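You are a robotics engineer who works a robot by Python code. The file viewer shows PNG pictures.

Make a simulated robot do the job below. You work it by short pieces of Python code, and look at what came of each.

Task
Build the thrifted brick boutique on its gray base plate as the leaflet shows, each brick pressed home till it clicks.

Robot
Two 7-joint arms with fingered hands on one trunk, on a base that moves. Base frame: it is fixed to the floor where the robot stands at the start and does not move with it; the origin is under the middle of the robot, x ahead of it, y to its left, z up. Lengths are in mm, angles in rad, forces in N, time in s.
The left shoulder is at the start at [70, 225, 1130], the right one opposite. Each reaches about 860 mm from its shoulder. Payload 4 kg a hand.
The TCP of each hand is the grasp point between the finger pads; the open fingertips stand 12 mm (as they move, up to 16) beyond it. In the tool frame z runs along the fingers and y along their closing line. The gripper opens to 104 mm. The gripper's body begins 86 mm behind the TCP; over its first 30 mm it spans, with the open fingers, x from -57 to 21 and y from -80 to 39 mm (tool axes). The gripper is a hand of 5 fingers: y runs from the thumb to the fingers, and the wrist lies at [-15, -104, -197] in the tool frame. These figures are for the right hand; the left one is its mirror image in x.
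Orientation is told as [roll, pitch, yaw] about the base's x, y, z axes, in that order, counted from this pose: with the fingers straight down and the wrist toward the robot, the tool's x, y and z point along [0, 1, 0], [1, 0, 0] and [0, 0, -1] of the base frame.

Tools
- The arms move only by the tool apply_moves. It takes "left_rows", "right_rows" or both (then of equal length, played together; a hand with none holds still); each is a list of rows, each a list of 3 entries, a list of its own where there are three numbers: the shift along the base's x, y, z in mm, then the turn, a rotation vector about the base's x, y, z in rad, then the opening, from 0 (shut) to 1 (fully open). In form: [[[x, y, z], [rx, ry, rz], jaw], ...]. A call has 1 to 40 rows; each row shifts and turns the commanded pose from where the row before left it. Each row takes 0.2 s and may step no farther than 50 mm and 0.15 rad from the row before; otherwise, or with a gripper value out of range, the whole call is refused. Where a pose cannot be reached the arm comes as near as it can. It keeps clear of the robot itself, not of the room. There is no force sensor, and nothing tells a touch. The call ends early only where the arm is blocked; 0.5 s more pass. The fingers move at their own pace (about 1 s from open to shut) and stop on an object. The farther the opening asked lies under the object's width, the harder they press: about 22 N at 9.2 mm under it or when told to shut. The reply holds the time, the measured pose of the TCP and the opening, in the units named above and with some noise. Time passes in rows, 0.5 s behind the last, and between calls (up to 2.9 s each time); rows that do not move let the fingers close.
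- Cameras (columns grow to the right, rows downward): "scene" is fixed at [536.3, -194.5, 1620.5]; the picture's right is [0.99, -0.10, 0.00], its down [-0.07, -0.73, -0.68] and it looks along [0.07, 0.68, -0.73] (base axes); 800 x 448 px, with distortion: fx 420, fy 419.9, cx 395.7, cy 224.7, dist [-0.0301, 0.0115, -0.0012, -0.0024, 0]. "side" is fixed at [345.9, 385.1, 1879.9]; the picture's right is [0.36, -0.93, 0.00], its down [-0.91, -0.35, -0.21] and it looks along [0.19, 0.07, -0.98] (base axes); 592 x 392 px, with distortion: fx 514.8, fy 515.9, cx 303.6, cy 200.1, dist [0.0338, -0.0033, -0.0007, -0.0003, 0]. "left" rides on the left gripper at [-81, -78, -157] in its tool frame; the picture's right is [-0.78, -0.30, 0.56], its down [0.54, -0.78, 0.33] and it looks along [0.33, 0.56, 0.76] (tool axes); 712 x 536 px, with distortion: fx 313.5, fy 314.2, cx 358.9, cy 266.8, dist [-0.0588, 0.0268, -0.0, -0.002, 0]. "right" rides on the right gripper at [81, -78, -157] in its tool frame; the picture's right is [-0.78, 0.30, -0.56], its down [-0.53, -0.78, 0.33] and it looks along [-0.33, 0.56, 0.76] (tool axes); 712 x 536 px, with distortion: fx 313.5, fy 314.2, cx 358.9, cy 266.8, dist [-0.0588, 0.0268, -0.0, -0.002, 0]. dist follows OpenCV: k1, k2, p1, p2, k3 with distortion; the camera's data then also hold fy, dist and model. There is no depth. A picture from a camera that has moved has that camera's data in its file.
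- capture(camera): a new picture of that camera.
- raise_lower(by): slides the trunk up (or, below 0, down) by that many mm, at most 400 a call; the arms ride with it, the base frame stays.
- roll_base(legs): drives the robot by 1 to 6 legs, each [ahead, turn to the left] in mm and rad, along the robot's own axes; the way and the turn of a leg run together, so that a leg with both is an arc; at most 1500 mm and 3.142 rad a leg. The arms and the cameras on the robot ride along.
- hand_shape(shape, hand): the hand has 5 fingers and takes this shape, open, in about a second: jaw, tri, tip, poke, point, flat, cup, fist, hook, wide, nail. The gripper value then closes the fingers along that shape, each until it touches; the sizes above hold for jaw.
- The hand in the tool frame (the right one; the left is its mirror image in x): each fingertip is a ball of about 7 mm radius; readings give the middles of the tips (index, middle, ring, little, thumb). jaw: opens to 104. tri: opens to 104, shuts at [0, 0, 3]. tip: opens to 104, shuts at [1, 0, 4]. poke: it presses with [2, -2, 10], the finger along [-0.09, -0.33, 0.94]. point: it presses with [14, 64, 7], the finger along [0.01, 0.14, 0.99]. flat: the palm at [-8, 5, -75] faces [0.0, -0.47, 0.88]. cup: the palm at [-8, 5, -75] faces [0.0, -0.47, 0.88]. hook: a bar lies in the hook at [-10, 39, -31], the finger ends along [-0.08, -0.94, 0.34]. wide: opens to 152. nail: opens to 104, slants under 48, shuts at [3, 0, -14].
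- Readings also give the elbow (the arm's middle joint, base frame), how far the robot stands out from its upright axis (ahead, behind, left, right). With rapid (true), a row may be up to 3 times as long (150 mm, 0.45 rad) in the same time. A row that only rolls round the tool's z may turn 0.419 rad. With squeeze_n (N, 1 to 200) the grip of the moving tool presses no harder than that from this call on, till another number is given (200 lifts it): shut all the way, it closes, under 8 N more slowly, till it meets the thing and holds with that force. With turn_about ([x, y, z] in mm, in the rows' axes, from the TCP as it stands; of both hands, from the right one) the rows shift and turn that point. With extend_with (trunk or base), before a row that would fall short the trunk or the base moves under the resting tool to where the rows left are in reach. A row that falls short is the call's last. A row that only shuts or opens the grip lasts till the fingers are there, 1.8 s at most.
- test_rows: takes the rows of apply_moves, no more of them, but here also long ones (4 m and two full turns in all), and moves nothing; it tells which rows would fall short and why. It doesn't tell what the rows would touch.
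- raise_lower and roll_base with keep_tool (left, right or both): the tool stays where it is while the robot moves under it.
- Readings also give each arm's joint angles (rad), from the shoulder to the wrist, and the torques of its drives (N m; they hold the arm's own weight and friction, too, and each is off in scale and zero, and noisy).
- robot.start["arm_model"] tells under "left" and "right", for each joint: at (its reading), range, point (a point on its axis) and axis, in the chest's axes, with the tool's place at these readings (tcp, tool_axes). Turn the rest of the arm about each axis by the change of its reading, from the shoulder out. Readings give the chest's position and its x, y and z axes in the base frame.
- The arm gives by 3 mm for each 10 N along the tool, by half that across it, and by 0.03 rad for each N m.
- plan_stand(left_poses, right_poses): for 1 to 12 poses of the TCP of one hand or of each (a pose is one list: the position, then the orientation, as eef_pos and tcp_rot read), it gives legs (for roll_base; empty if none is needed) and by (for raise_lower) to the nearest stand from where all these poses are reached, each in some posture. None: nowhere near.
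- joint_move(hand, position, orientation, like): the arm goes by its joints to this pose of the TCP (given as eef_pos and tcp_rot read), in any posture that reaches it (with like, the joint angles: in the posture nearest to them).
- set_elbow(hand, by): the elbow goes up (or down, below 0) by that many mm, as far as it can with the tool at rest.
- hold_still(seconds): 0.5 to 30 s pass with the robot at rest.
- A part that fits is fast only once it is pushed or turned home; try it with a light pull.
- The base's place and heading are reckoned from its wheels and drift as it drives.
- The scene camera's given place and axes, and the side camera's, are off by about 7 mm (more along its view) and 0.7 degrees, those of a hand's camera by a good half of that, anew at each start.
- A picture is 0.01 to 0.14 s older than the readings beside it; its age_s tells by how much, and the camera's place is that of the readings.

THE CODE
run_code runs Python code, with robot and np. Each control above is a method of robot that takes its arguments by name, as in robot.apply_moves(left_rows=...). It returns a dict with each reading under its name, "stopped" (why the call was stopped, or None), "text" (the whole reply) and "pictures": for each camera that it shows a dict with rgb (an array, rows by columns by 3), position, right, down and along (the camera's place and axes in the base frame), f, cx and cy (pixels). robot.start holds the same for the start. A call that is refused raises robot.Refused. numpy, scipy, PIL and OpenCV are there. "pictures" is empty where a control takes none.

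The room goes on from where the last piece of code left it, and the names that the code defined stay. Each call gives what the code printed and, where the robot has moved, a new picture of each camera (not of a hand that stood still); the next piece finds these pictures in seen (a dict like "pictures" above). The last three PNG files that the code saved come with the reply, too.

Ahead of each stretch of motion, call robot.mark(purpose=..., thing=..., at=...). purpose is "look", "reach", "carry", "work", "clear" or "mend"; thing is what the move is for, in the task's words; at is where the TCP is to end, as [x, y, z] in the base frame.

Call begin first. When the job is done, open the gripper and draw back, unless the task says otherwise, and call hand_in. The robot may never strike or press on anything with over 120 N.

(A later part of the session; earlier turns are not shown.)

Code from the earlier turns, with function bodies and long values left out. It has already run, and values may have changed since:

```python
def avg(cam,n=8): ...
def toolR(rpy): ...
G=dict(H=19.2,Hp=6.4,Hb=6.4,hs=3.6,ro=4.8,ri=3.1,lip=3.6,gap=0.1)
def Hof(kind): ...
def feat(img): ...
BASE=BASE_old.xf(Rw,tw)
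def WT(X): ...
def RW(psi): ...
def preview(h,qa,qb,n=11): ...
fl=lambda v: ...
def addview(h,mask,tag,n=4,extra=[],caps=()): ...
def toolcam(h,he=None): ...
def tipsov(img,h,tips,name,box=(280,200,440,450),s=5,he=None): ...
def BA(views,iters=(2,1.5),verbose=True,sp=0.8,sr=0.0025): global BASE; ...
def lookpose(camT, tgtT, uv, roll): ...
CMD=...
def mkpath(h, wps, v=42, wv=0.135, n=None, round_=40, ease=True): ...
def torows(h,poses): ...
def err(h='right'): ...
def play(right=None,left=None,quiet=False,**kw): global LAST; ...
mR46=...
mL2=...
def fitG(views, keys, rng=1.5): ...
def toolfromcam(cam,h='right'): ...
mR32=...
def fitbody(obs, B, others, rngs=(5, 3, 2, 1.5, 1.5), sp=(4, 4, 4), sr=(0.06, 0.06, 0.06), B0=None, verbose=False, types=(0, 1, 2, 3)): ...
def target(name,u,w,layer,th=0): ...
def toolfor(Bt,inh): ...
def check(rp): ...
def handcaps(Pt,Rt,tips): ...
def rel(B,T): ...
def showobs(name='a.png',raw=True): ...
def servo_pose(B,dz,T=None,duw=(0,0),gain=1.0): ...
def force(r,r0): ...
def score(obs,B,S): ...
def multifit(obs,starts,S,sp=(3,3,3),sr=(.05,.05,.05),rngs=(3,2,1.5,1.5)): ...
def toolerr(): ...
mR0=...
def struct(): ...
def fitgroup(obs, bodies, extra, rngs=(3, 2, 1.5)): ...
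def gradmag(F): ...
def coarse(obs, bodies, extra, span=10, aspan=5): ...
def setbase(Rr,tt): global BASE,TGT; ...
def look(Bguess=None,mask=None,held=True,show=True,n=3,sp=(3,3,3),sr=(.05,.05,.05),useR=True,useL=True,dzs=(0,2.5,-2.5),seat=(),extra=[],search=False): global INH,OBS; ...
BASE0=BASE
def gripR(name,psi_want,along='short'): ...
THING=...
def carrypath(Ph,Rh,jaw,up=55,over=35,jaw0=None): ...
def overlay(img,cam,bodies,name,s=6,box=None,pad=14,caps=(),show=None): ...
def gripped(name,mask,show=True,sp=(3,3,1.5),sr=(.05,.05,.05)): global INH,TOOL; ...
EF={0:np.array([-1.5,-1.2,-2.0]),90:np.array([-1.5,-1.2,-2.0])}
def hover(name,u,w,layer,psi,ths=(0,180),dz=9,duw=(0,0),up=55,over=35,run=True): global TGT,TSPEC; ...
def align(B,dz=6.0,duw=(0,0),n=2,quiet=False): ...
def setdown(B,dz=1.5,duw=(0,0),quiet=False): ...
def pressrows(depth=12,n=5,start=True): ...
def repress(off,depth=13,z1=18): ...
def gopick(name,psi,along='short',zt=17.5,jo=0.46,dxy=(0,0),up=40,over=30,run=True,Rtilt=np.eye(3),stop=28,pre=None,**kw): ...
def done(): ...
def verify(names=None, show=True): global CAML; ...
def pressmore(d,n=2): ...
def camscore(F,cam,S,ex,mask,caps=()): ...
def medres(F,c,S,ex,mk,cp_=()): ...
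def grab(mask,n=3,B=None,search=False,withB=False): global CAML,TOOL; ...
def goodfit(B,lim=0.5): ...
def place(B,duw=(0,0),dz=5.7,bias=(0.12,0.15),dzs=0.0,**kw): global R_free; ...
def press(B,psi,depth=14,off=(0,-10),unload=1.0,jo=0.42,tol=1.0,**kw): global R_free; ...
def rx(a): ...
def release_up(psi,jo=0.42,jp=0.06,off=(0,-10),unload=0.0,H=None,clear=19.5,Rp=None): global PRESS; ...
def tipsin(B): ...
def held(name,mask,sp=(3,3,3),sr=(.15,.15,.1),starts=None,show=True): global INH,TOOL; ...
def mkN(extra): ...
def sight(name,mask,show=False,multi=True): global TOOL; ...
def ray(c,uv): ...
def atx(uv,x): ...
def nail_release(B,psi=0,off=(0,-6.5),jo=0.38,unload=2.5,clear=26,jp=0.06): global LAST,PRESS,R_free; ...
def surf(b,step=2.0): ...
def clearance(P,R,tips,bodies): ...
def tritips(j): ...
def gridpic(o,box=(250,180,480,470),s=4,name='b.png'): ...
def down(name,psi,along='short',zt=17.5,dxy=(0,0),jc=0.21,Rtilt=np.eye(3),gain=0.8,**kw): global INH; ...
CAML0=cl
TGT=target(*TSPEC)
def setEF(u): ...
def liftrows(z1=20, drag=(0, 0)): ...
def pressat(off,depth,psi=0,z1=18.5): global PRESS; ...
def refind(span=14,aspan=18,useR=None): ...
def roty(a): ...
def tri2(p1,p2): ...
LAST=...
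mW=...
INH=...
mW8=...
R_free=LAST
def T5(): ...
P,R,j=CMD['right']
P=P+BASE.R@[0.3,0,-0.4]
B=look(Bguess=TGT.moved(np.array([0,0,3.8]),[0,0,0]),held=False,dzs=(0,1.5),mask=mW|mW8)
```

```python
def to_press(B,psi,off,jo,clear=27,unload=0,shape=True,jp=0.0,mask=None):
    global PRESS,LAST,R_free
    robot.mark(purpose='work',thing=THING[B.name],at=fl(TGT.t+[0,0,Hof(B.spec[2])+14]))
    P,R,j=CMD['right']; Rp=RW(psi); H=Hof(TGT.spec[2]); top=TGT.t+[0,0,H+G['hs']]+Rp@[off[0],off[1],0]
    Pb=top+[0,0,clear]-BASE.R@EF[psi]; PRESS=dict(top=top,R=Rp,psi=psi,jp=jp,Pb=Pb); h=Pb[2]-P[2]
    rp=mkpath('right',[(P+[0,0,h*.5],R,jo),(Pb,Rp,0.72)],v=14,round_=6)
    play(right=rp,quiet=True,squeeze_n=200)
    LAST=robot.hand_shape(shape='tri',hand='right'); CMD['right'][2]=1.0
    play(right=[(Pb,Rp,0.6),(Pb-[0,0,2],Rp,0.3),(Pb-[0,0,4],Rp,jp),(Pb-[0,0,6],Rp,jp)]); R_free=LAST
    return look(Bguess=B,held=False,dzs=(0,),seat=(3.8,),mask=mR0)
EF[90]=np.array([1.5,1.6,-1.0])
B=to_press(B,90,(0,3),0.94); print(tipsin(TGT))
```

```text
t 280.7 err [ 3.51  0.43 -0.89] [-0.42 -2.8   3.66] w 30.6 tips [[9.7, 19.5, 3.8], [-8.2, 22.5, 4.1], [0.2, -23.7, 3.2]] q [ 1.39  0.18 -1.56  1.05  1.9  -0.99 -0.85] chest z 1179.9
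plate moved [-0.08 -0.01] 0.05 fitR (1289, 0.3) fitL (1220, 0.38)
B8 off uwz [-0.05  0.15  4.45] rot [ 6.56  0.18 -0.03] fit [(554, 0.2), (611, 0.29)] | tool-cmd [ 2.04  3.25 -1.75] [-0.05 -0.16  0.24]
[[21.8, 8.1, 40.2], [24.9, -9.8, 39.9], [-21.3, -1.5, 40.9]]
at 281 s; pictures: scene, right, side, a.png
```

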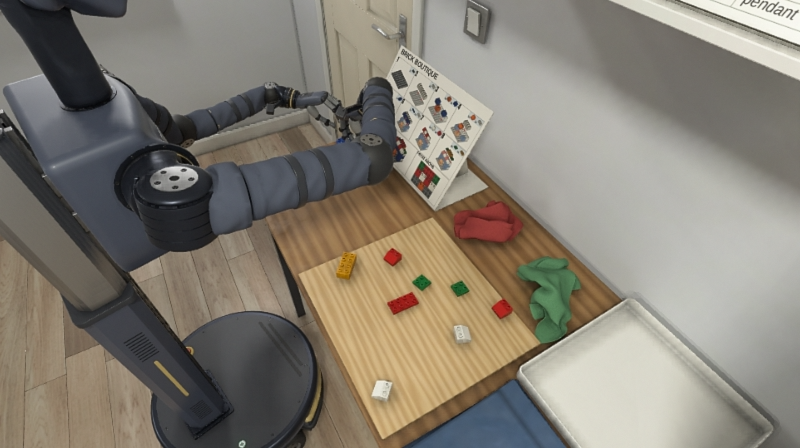

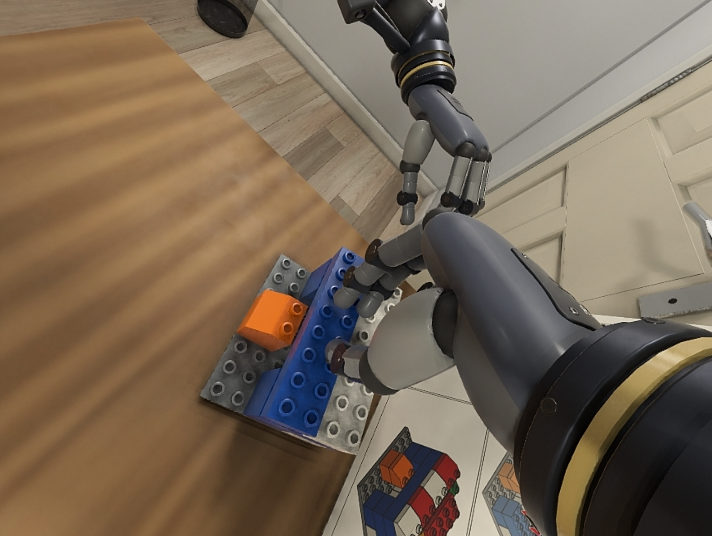

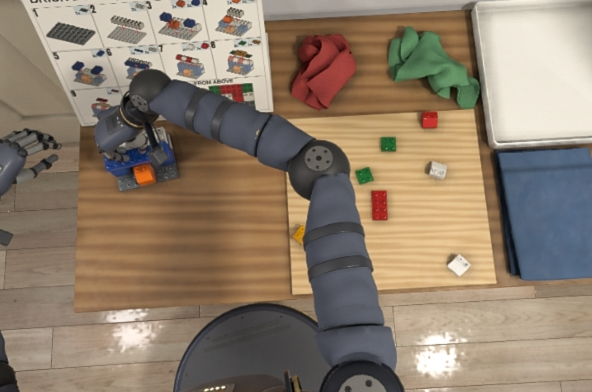

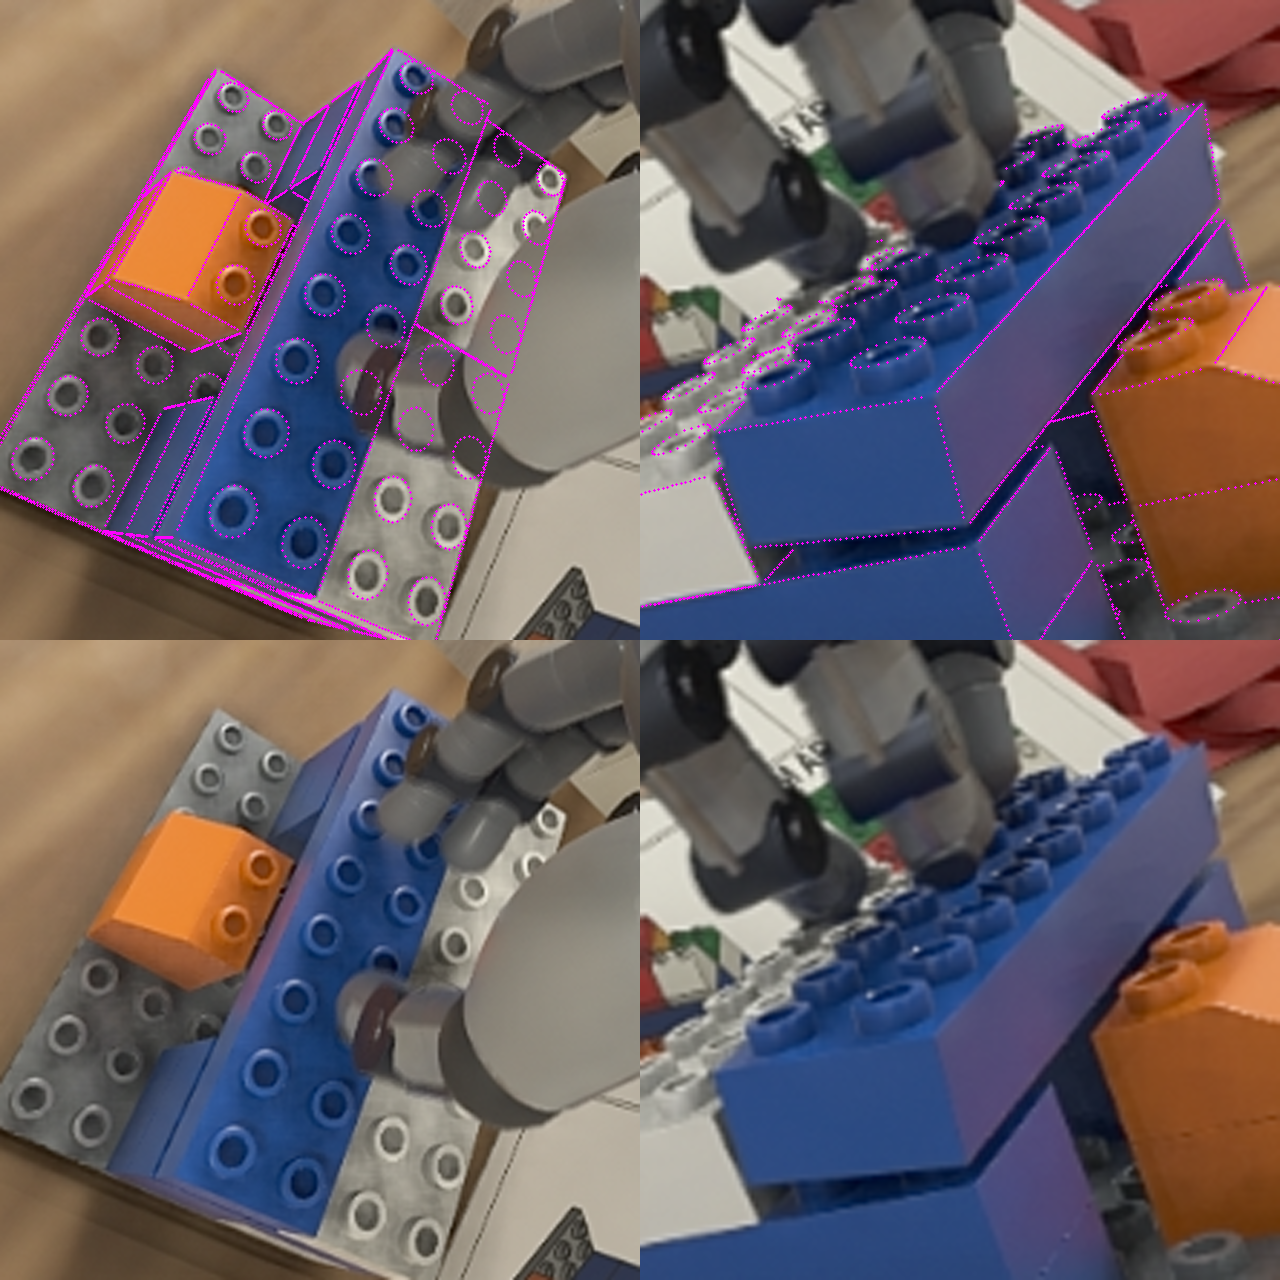

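```python
EF[90]=np.array([2.0,3.2,-1.6])
PRESS['top']=TGT.t+[0,0,Hof('b')+G['hs']]+PRESS['R']@[0.3,3,0]
rp=pressrows(2); at=PRESS['at']; rp=[(at(z),PRESS['R'],0.0) for z in (19,16,13,11,9)]
play(right=rp); print('force',force(LAST,R_free)); B=look(Bguess=B,held=False,dzs=(0,),seat=(3.5,1.5),mask=mR0); print('tool-top',BASE.R.T@(TOOL[0]-PRESS['top']),tipsin(TGT))
```

```text
t 283.0 err [2.7  0.44 4.21] [ 3.39 -1.23  0.66] w 0.0 tips [[7.5, 0.9, 4.1], [-8.6, 0.4, 3.0], [0.3, -0.2, 1.0]] q [ 1.38  0.18 -1.56  1.05  1.89 -0.98 -0.85] chest z 1181.0
force [-0.21 -1.26 -8.14]
plate moved [-2.14  0.98] 0.08 fitR (1336, 0.29) fitL (1217, 0.38)
B8 off uwz [-0.08  0.13  2.8 ] rot [ 2.21 -0.13 -0.07] fit [(486, 0.26), (538, 0.31)] | tool-cmd [-0.78  2.48  3.84] [0.07 0.07 0.33]
tool-top [-1.9  -1.12 14.44] [[3.6, 9.9, 34.1], [3.2, -6.2, 35.3], [2.6, 2.7, 37.2]]
at 283 s; pictures: scene, right, side, a.png
```

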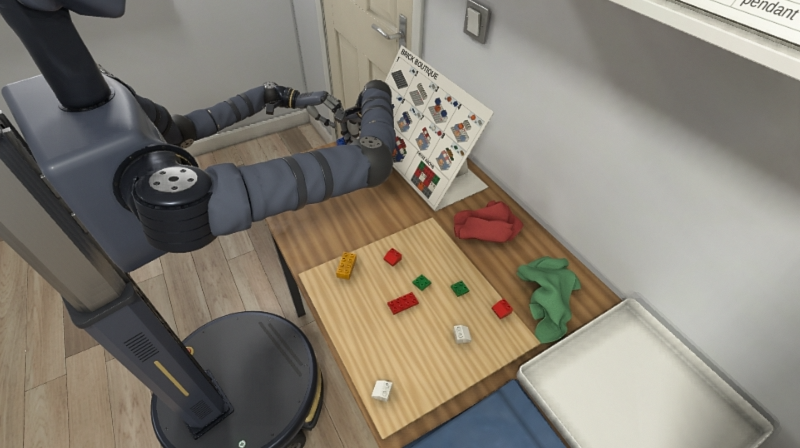

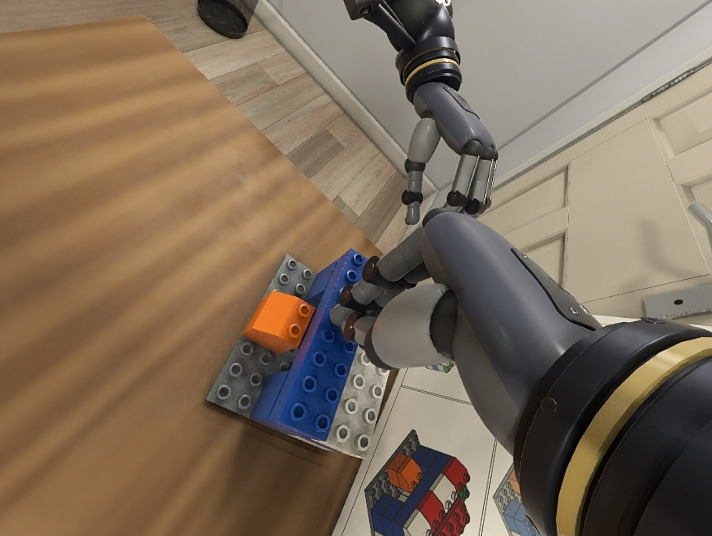

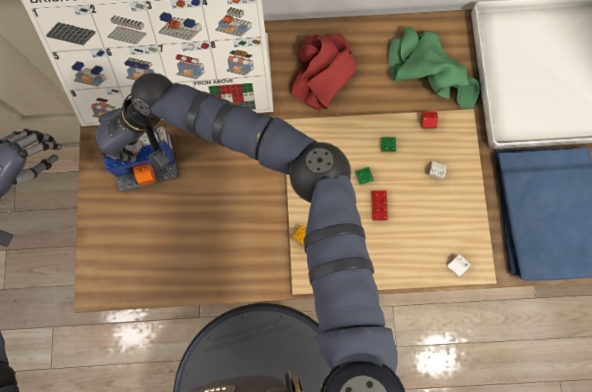

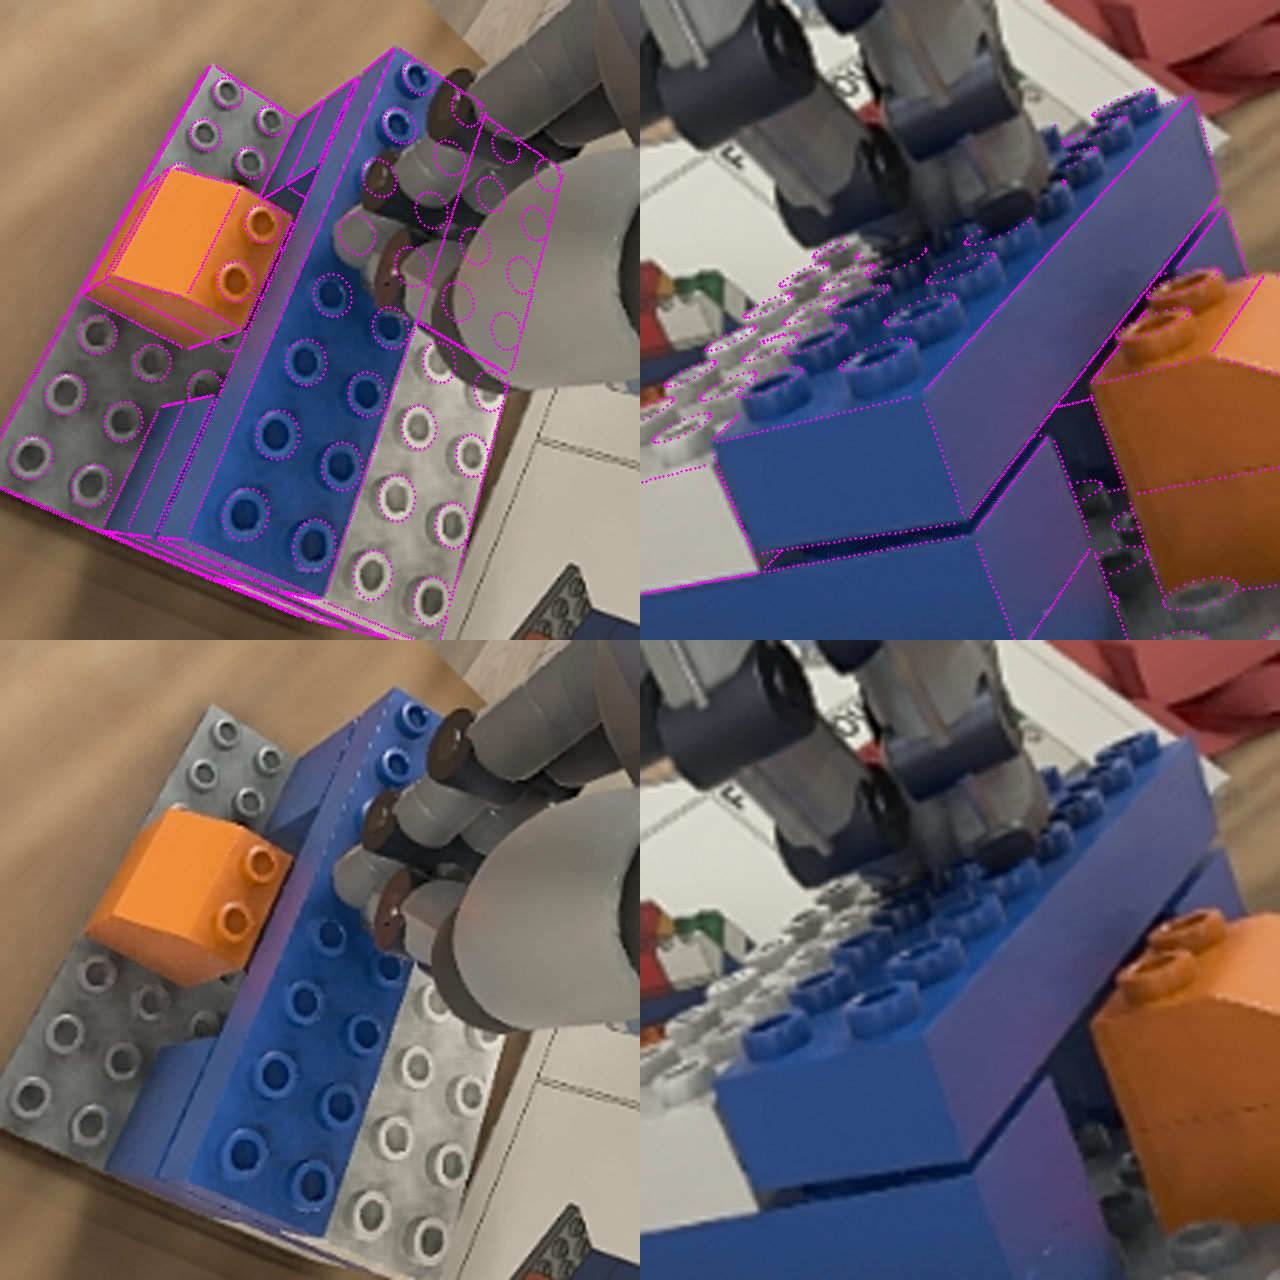

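```python
old=PRESS['at']; sh=BASE.R@np.array([0.5,1.5,0]); PRESS['at']=lambda z,old=old,sh=sh:old(z)+sh
play(right=pressmore(19,4)); print('force',force(LAST,R_free)); B=look(Bguess=B,held=False,dzs=(0,),seat=(0,1.5),mask=mR0); print('tool-top',BASE.R.T@(TOOL[0]-PRESS['top']),tipsin(TGT))
```

```text
t 284.3 err [ 2.74  4.45 17.11] [ 21.3  -10.42  -0.45] w 0.0 tips [[8.6, -2.5, 2.8], [-10.2, 0.4, 2.5], [0.1, -1.0, 0.5]] q [ 1.36  0.19 -1.55  1.05  1.88 -0.96 -0.87] chest z 1181.7
force [ -0.77  -5.16 -27.92]
(searched)
plate moved [-1.64  1.53] -0.01 fitR (1258, 0.32) fitL (1181, 0.37)
B8 off uwz [-0.1   0.04 -0.19] rot [-1.    0.08 -0.03] fit [(386, 0.36), (456, 0.3)] | tool-cmd [-3.91  6.06 16.31] [0.98 0.67 0.2 ]
tool-top [-0.35  2.07  7.91] [[-2.9, 9.3, 28.7], [0.0, -9.5, 29.4], [-1.4, 0.8, 31.2]]
at 284 s; pictures: scene, right, side, a.png
```

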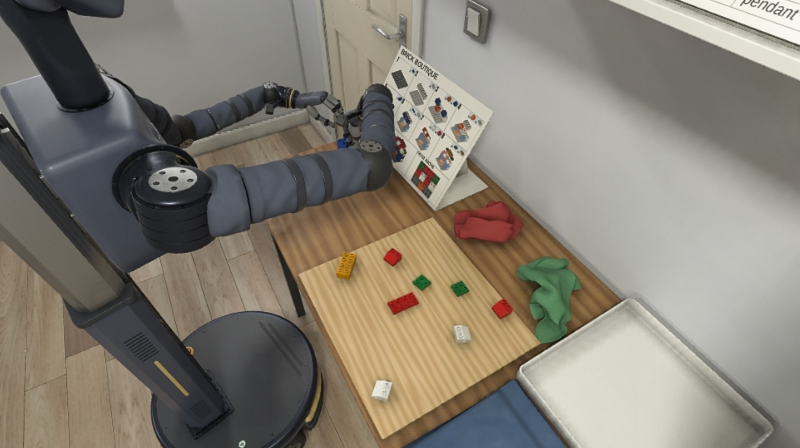

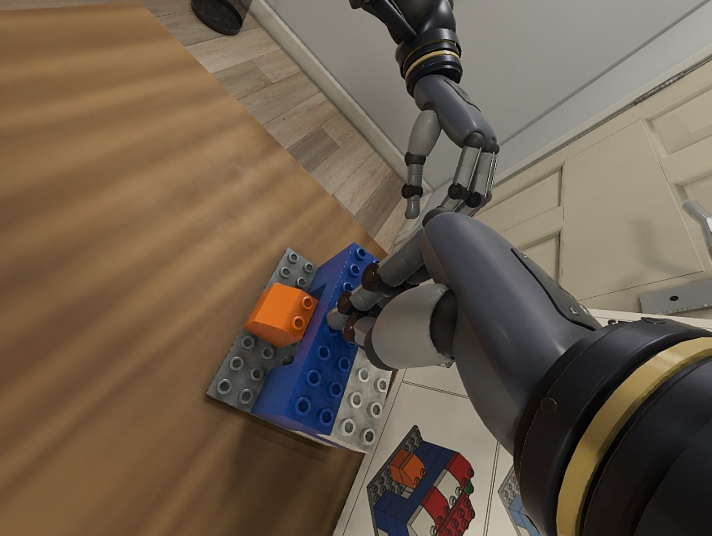

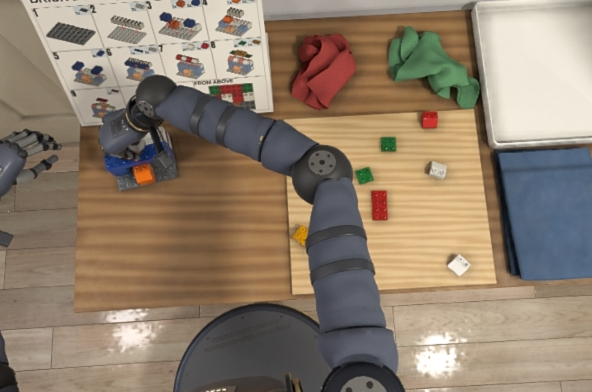

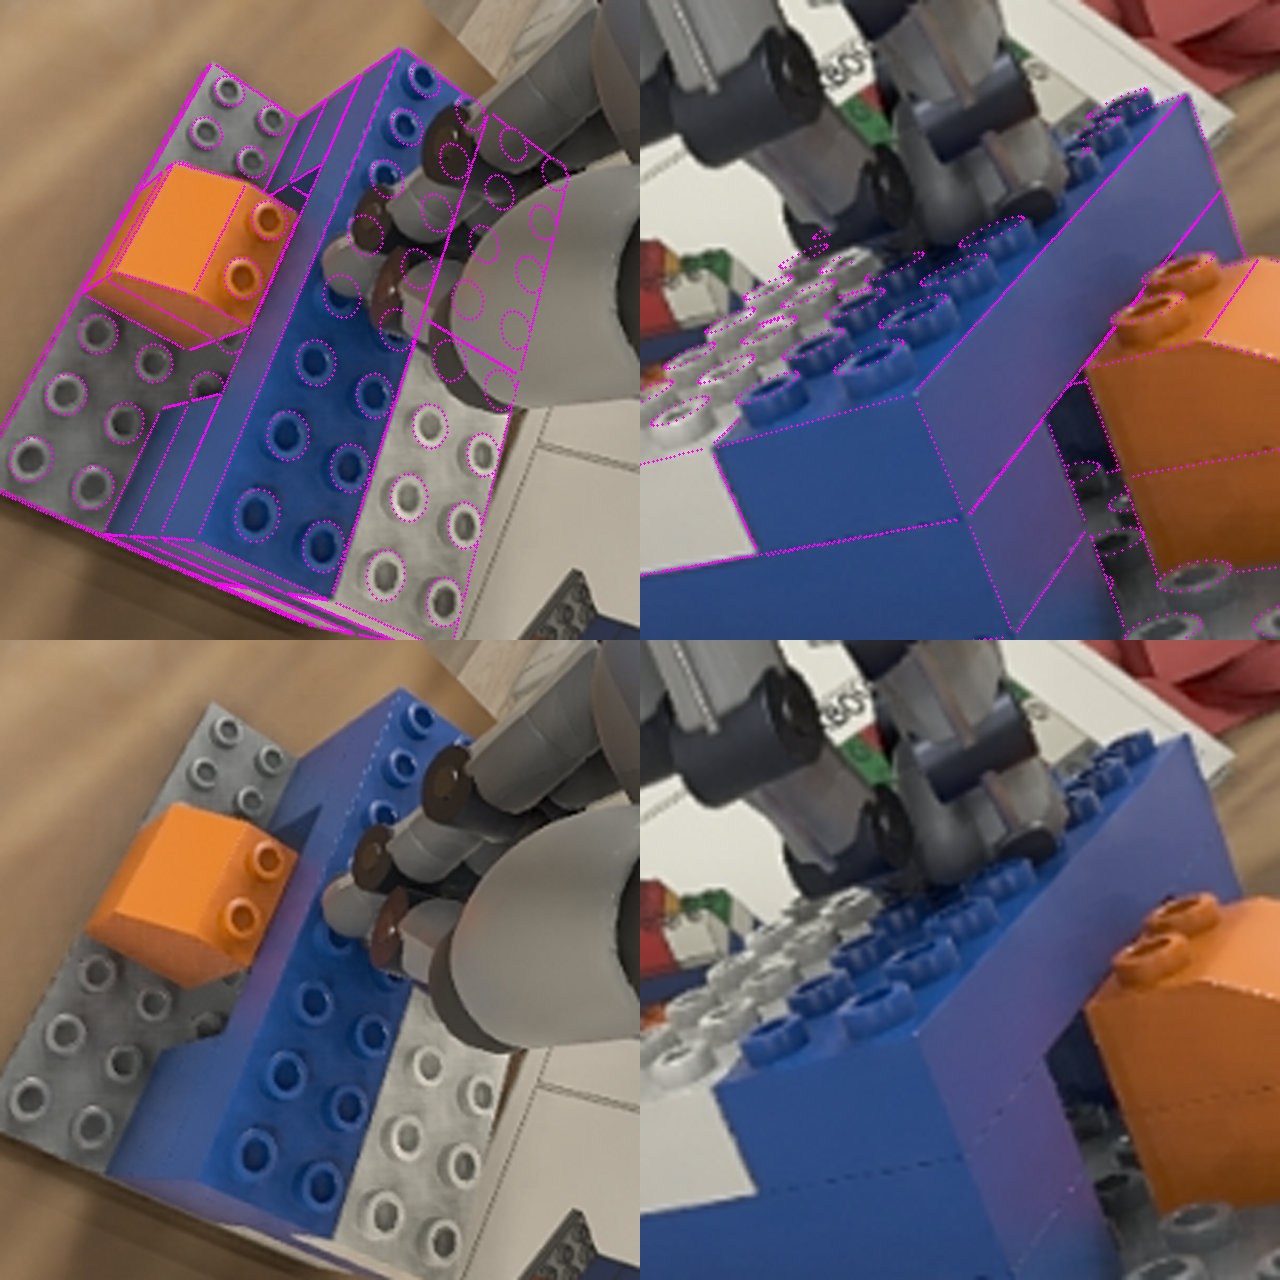

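```python
done()
def liftrows(z1=20,drag=(0,0),back=1.5):
    at=PRESS['at']; z0=PRESS['z']; zs=list(np.linspace(z0,6,4)[1:])+[9,12,15.5,z1]
    bk=PRESS['R']@np.array([0,-back,0])+BASE.R@np.array([drag[0],drag[1],0])
    return [(at(z)+bk*np.clip((z-z0)/(12-z0),0,1)**1.5,PRESS['R'],PRESS['jp']) for z in zs]
def verify2(names=None):
    pl=avg('left',2); Fl=feat(pl['f32']); Pt,Rt=np.array(LAST['right_eef_pos']),toolR(LAST['right_tcp_rot']); caps=handcaps(Pt,Rt,LAST['right_fingertips'])
    obs=[(Fl,CAML0,mL2,caps)]; a=setbase(*coarse(obs,struct(),[],14,7)); b=setbase(*fitgroup(obs,struct(),[],(3,2,1.5,1.2)))
    print('moved',(a[0]+b[0])[:2],round(a[1]+b[1],2),medres(Fl,CAML0,struct(),[],mL2,caps),'drift',(BASE0.R.T@(BASE.t-BASE0.t))[:2],round(BASE.ang()[2]-BASE0.ang()[2],1)); verify(names)
rp=gopick('WSb',35,along='long',zt=16,dxy=(-4.2,0),jo=0.46,pre=liftrows(20),up=30)
if rp:
    verify2(); B=sight('WSb',mR46,show=True)
```

```text
WSb psi 31.9 rows 29 at [ 591.8  -382.12  851.69]
t 290.5 err [ 2.29 -1.11 -1.09] [0.35 6.31 1.97] w 47.1 tips [[8.4, 30.8, 4.1], [-8.7, 31.4, 5.0], [0.2, -32.4, 3.0]] q [ 1.62  2.33 -2.    1.95  2.03 -0.89 -1.21] chest z 1177.1
moved [ 1.32 -2.19] -0.59 (1865, 0.33) drift [2.41 4.6 ] 8.6
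verify B8 dz -0.05 tilt [-0.16 -0.06] [(595, 0.26)] plate moved [0. 0.] -0.0
WSb shift [-0.01  0.11 -0.  ] 0.09 [(246, 0.16)] tool-cmd [ 3.2  -2.96  0.66]
at 291 s; pictures: scene, right, side, v.png, a.png
```

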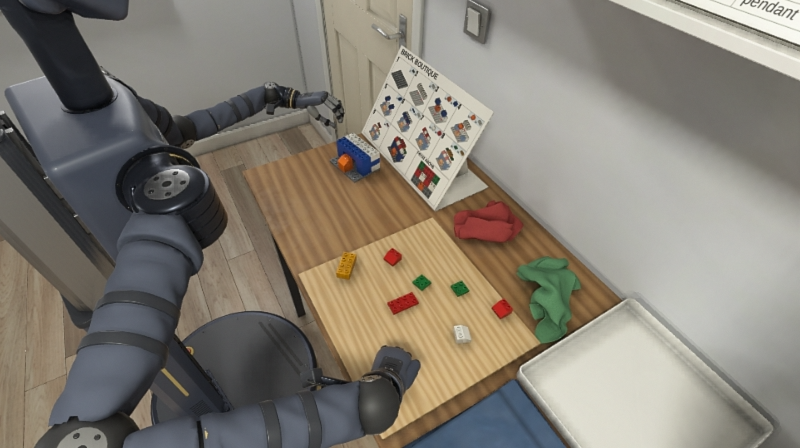

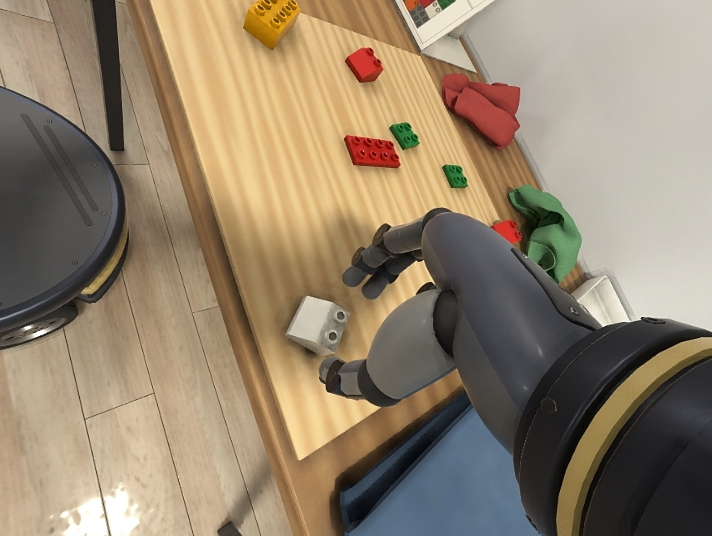

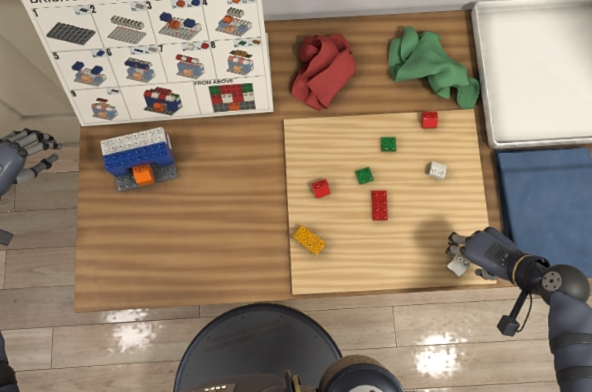

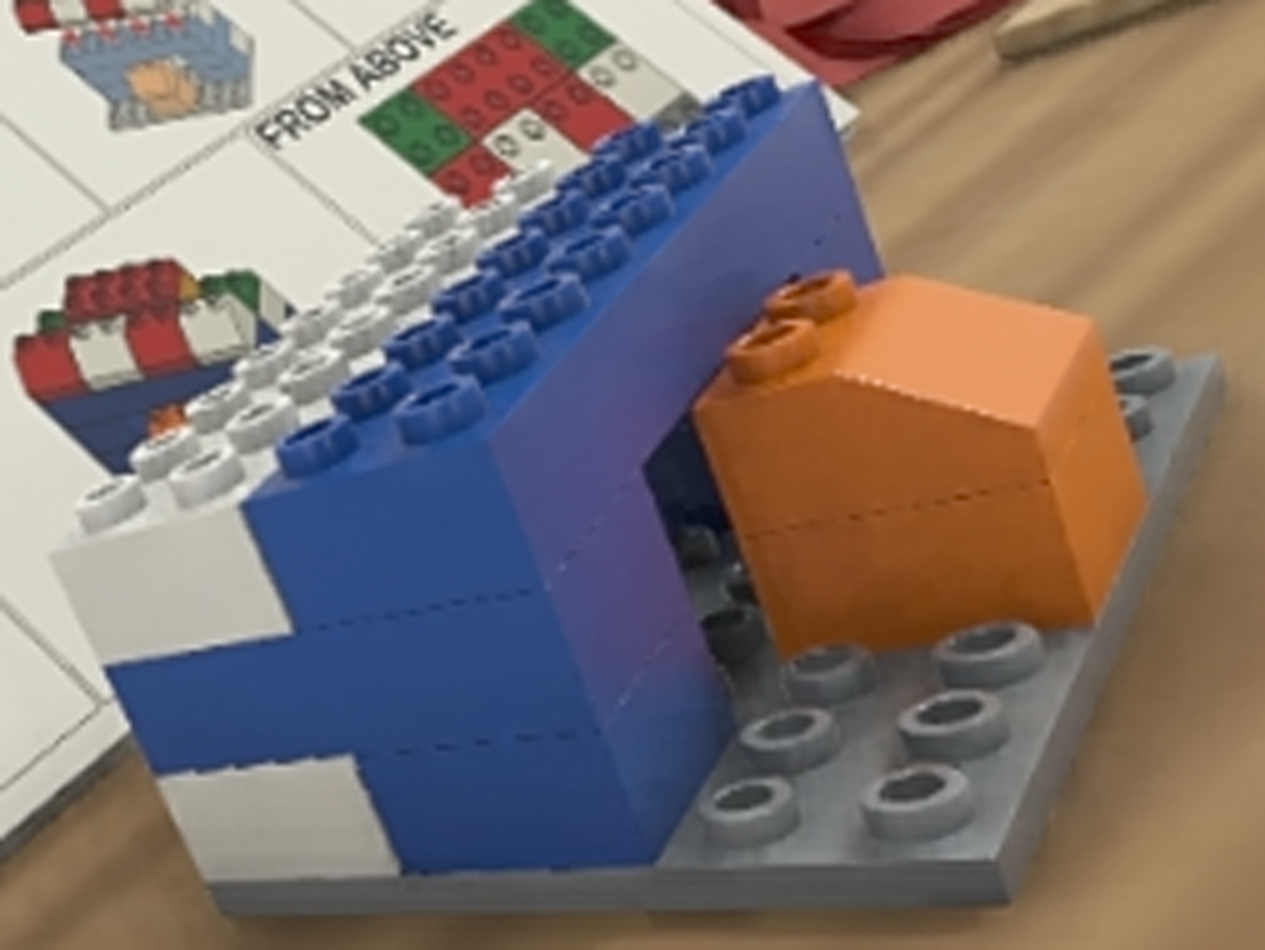

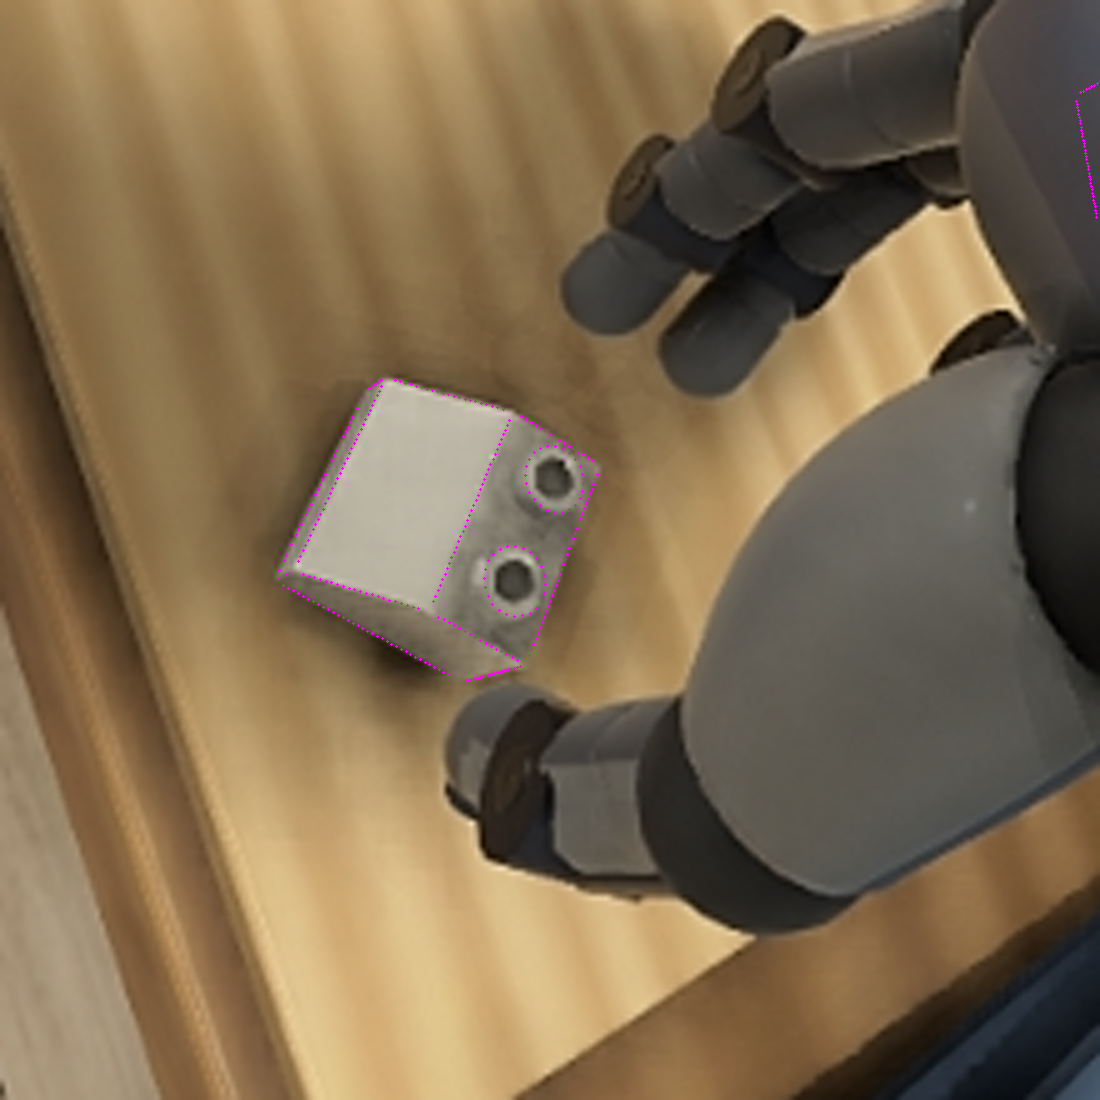

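```python
down('WSb',35,along='long',zt=16,dxy=(-4.0,0),jc=0.22); MASK=mR32
B=gripped('WSb',mR32); print(tipsin(B))
```

```text
t 293.8 err [ 1.65  0.53 -1.16] [-0.39  4.45  0.34] w 26.1 tips [[9.4, 20.3, 4.5], [-7.9, 19.5, 3.6], [0.2, -23.3, 3.1]] q [ 1.66  2.31 -2.1   1.93  2.01 -0.83 -1.25] chest z 1177.1
gripped WSb t=[ 4.57 -0.43 14.73] rpy=[-179.57   -0.16  -90.85] [(166, 0.15)] lift 0.23 tilt [0.17 0.03]
[[-20.8, -4.4, 10.2], [-19.8, 12.8, 11.0], [22.9, 4.1, 11.7]]
at 294 s; pictures: scene, right, side, a.png
```

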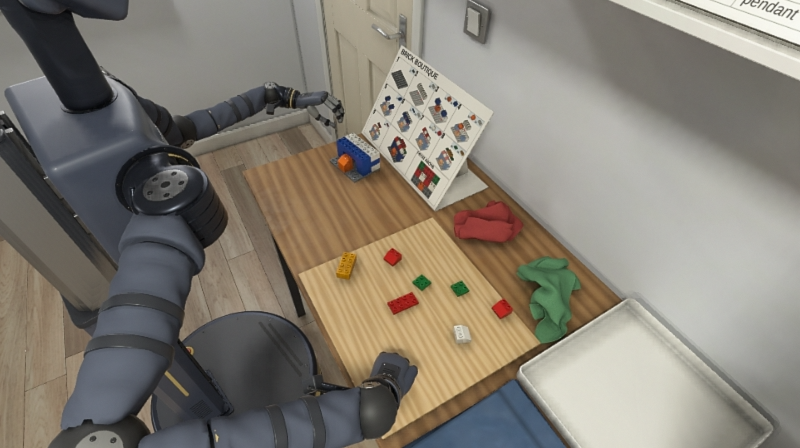

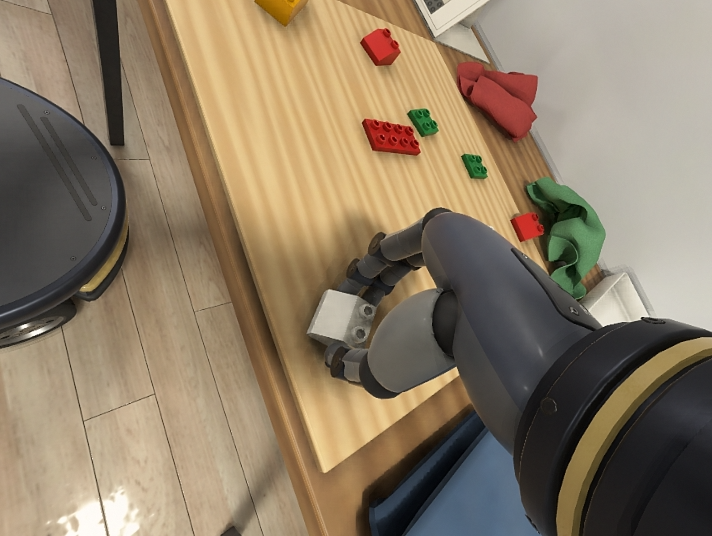

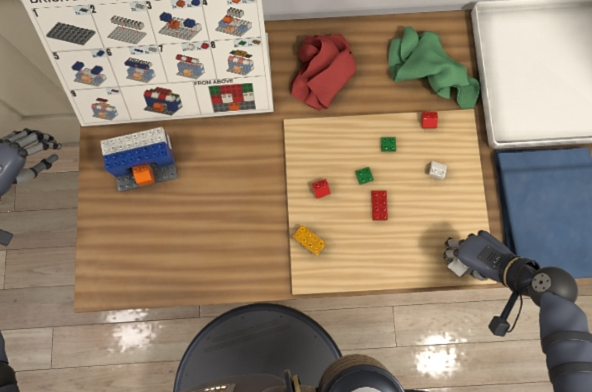

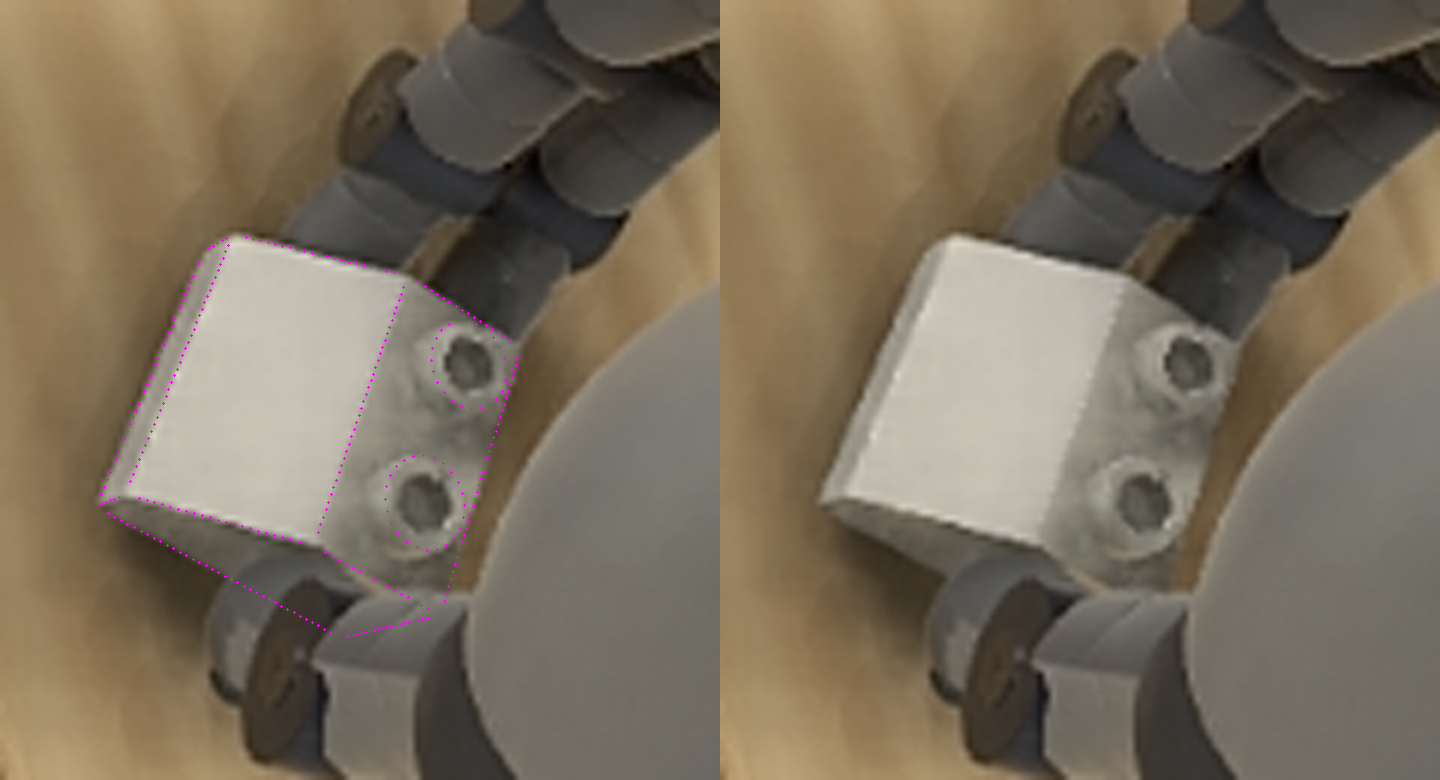

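```python
INH.t=INH.t+np.array([0.2,-0.8,-0.3]); EF[90]=np.array([1.0,3.0,-1.4])
rp=hover('WSb',48,0,3,90,ths=(0,),dz=8.5,up=55,over=30)
R_free=LAST; B=look(); print(tipsin(B))
```

```text
('WSb', 48, 0, 3, 0) rot from nominal 1.0 rows 22
t 298.7 err [ 1.26  0.1  -1.39] [-0.79 -6.1   3.64] w 26.9 tips [[9.4, 20.3, 4.5], [-8.8, 20.2, 3.7], [-0.5, -22.3, 2.6]] q [ 1.39  0.3  -1.58  1.13  1.92 -0.98 -0.87] chest z 1182.8
plate moved [ 0.44 -0.01] -0.02 fitR (1306, 0.27) fitL (1825, 0.36)
WSb off uwz [-1.27 -0.76  8.31] rot [-0.11 -0.64 -0.22] fit [(166, 0.22), (91, 0.19)] | tool-cmd [ 0.78  1.81 -2.22] [ 0.11 -0.24  0.23] inh [ 4.42 -0.54 13.79] [-179.79    0.23  -90.37]
[[-20.8, -4.8, 9.4], [-20.6, 13.4, 10.1], [21.8, 4.8, 11.1]]
at 299 s; pictures: scene, right, side, a.png
```

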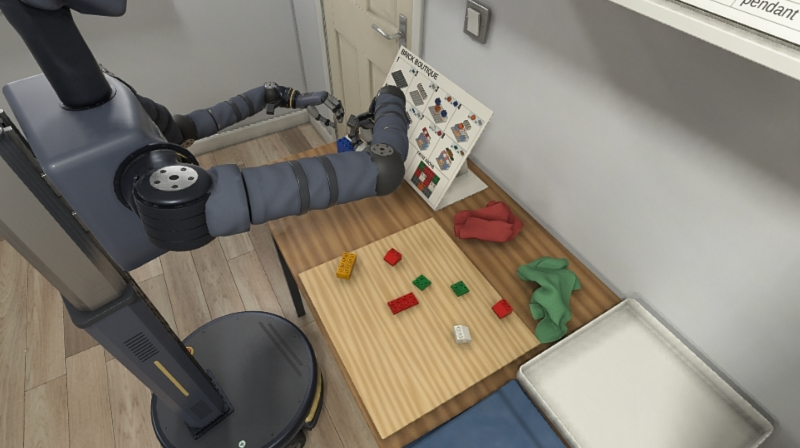

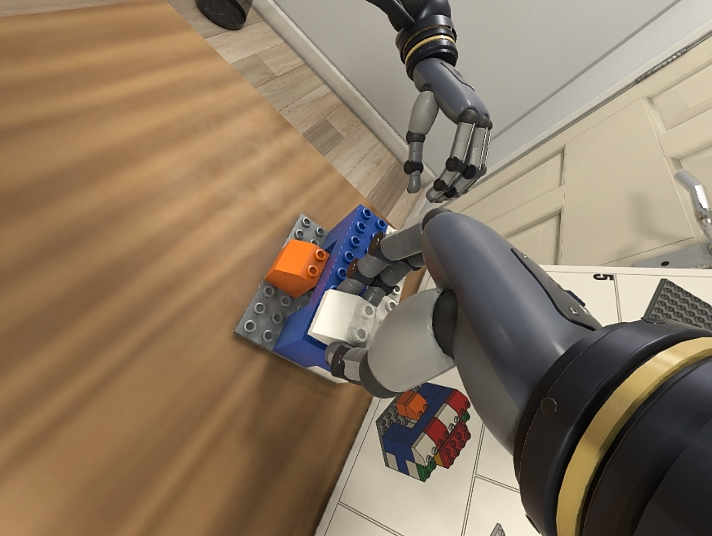

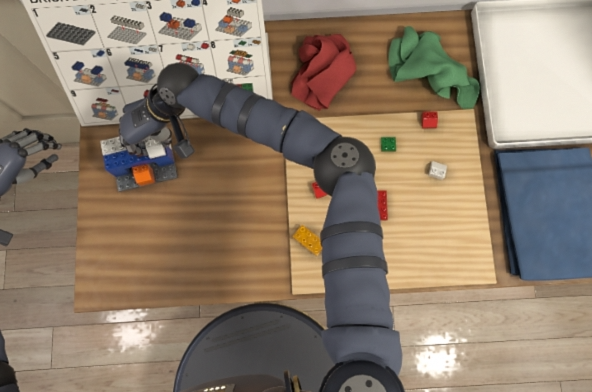

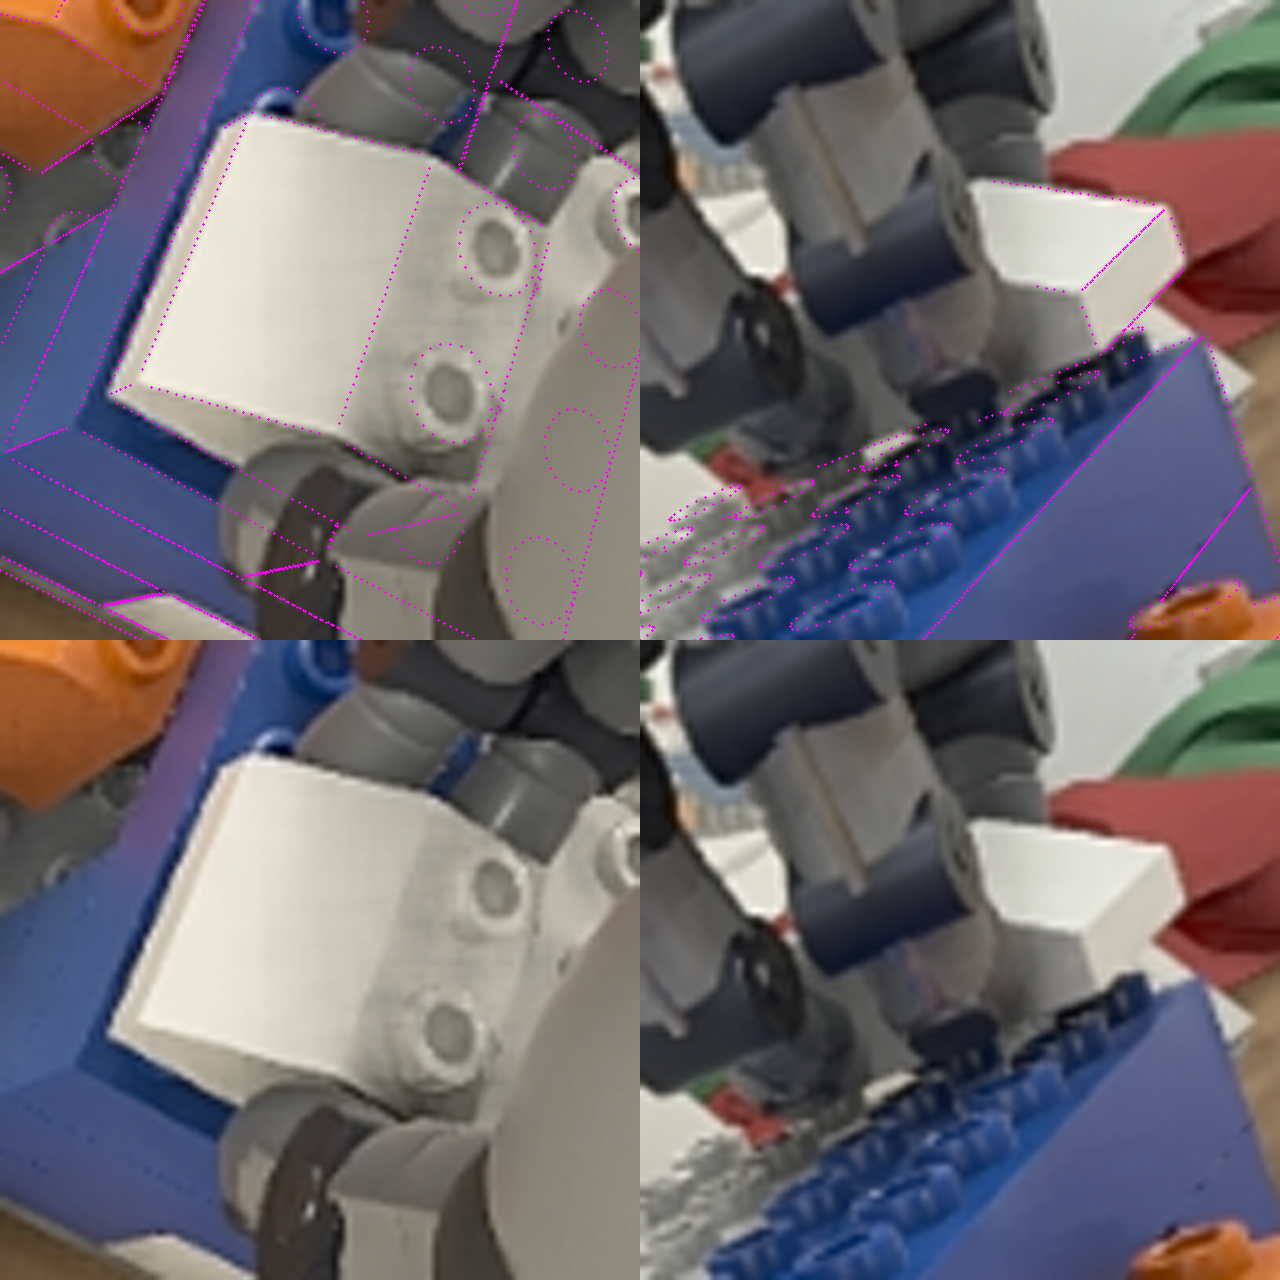

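```python
B=place(B,dzs=2.0,dz=6.0)
```

```text
plate moved [-0.04 -0.03] 0.01 fitR (1291, 0.26) fitL (1809, 0.37)
WSb off uwz [-0.64  0.05  7.81] rot [-0.35 -0.34 -0.14] fit [(165, 0.2), (91, 0.21)] | tool-cmd [-0.    1.73 -0.19] [-0.02 -0.53  0.05] inh [ 4.42 -0.46 14.02] [-179.99    0.29  -90.43]
t 300.2 err [1.35 0.79 1.89] [ 0.97 -0.29  7.24] w 26.9 tips [[9.4, 20.3, 4.5], [-8.8, 20.2, 3.7], [-0.5, -22.3, 2.6]] q [ 1.37  0.31 -1.56  1.12  1.93 -0.98 -0.91] chest z 1182.1
force [-0.53  0.76 -5.83]
plate moved [-0.7   0.11] 0.04 fitR (1281, 0.27) fitL (1712, 0.36)
WSb off uwz [1.43 0.35 3.99] rot [-0.2   0.44  0.2 ] fit [(167, 0.22), (91, 0.19)] | tool-cmd [0.61 2.17 1.45] [-0.11 -0.08  0.36] inh [ 4.5  -0.54 13.67] [179.89   0.3  -90.36]
at 300 s; pictures: scene, right, side, a.png
```

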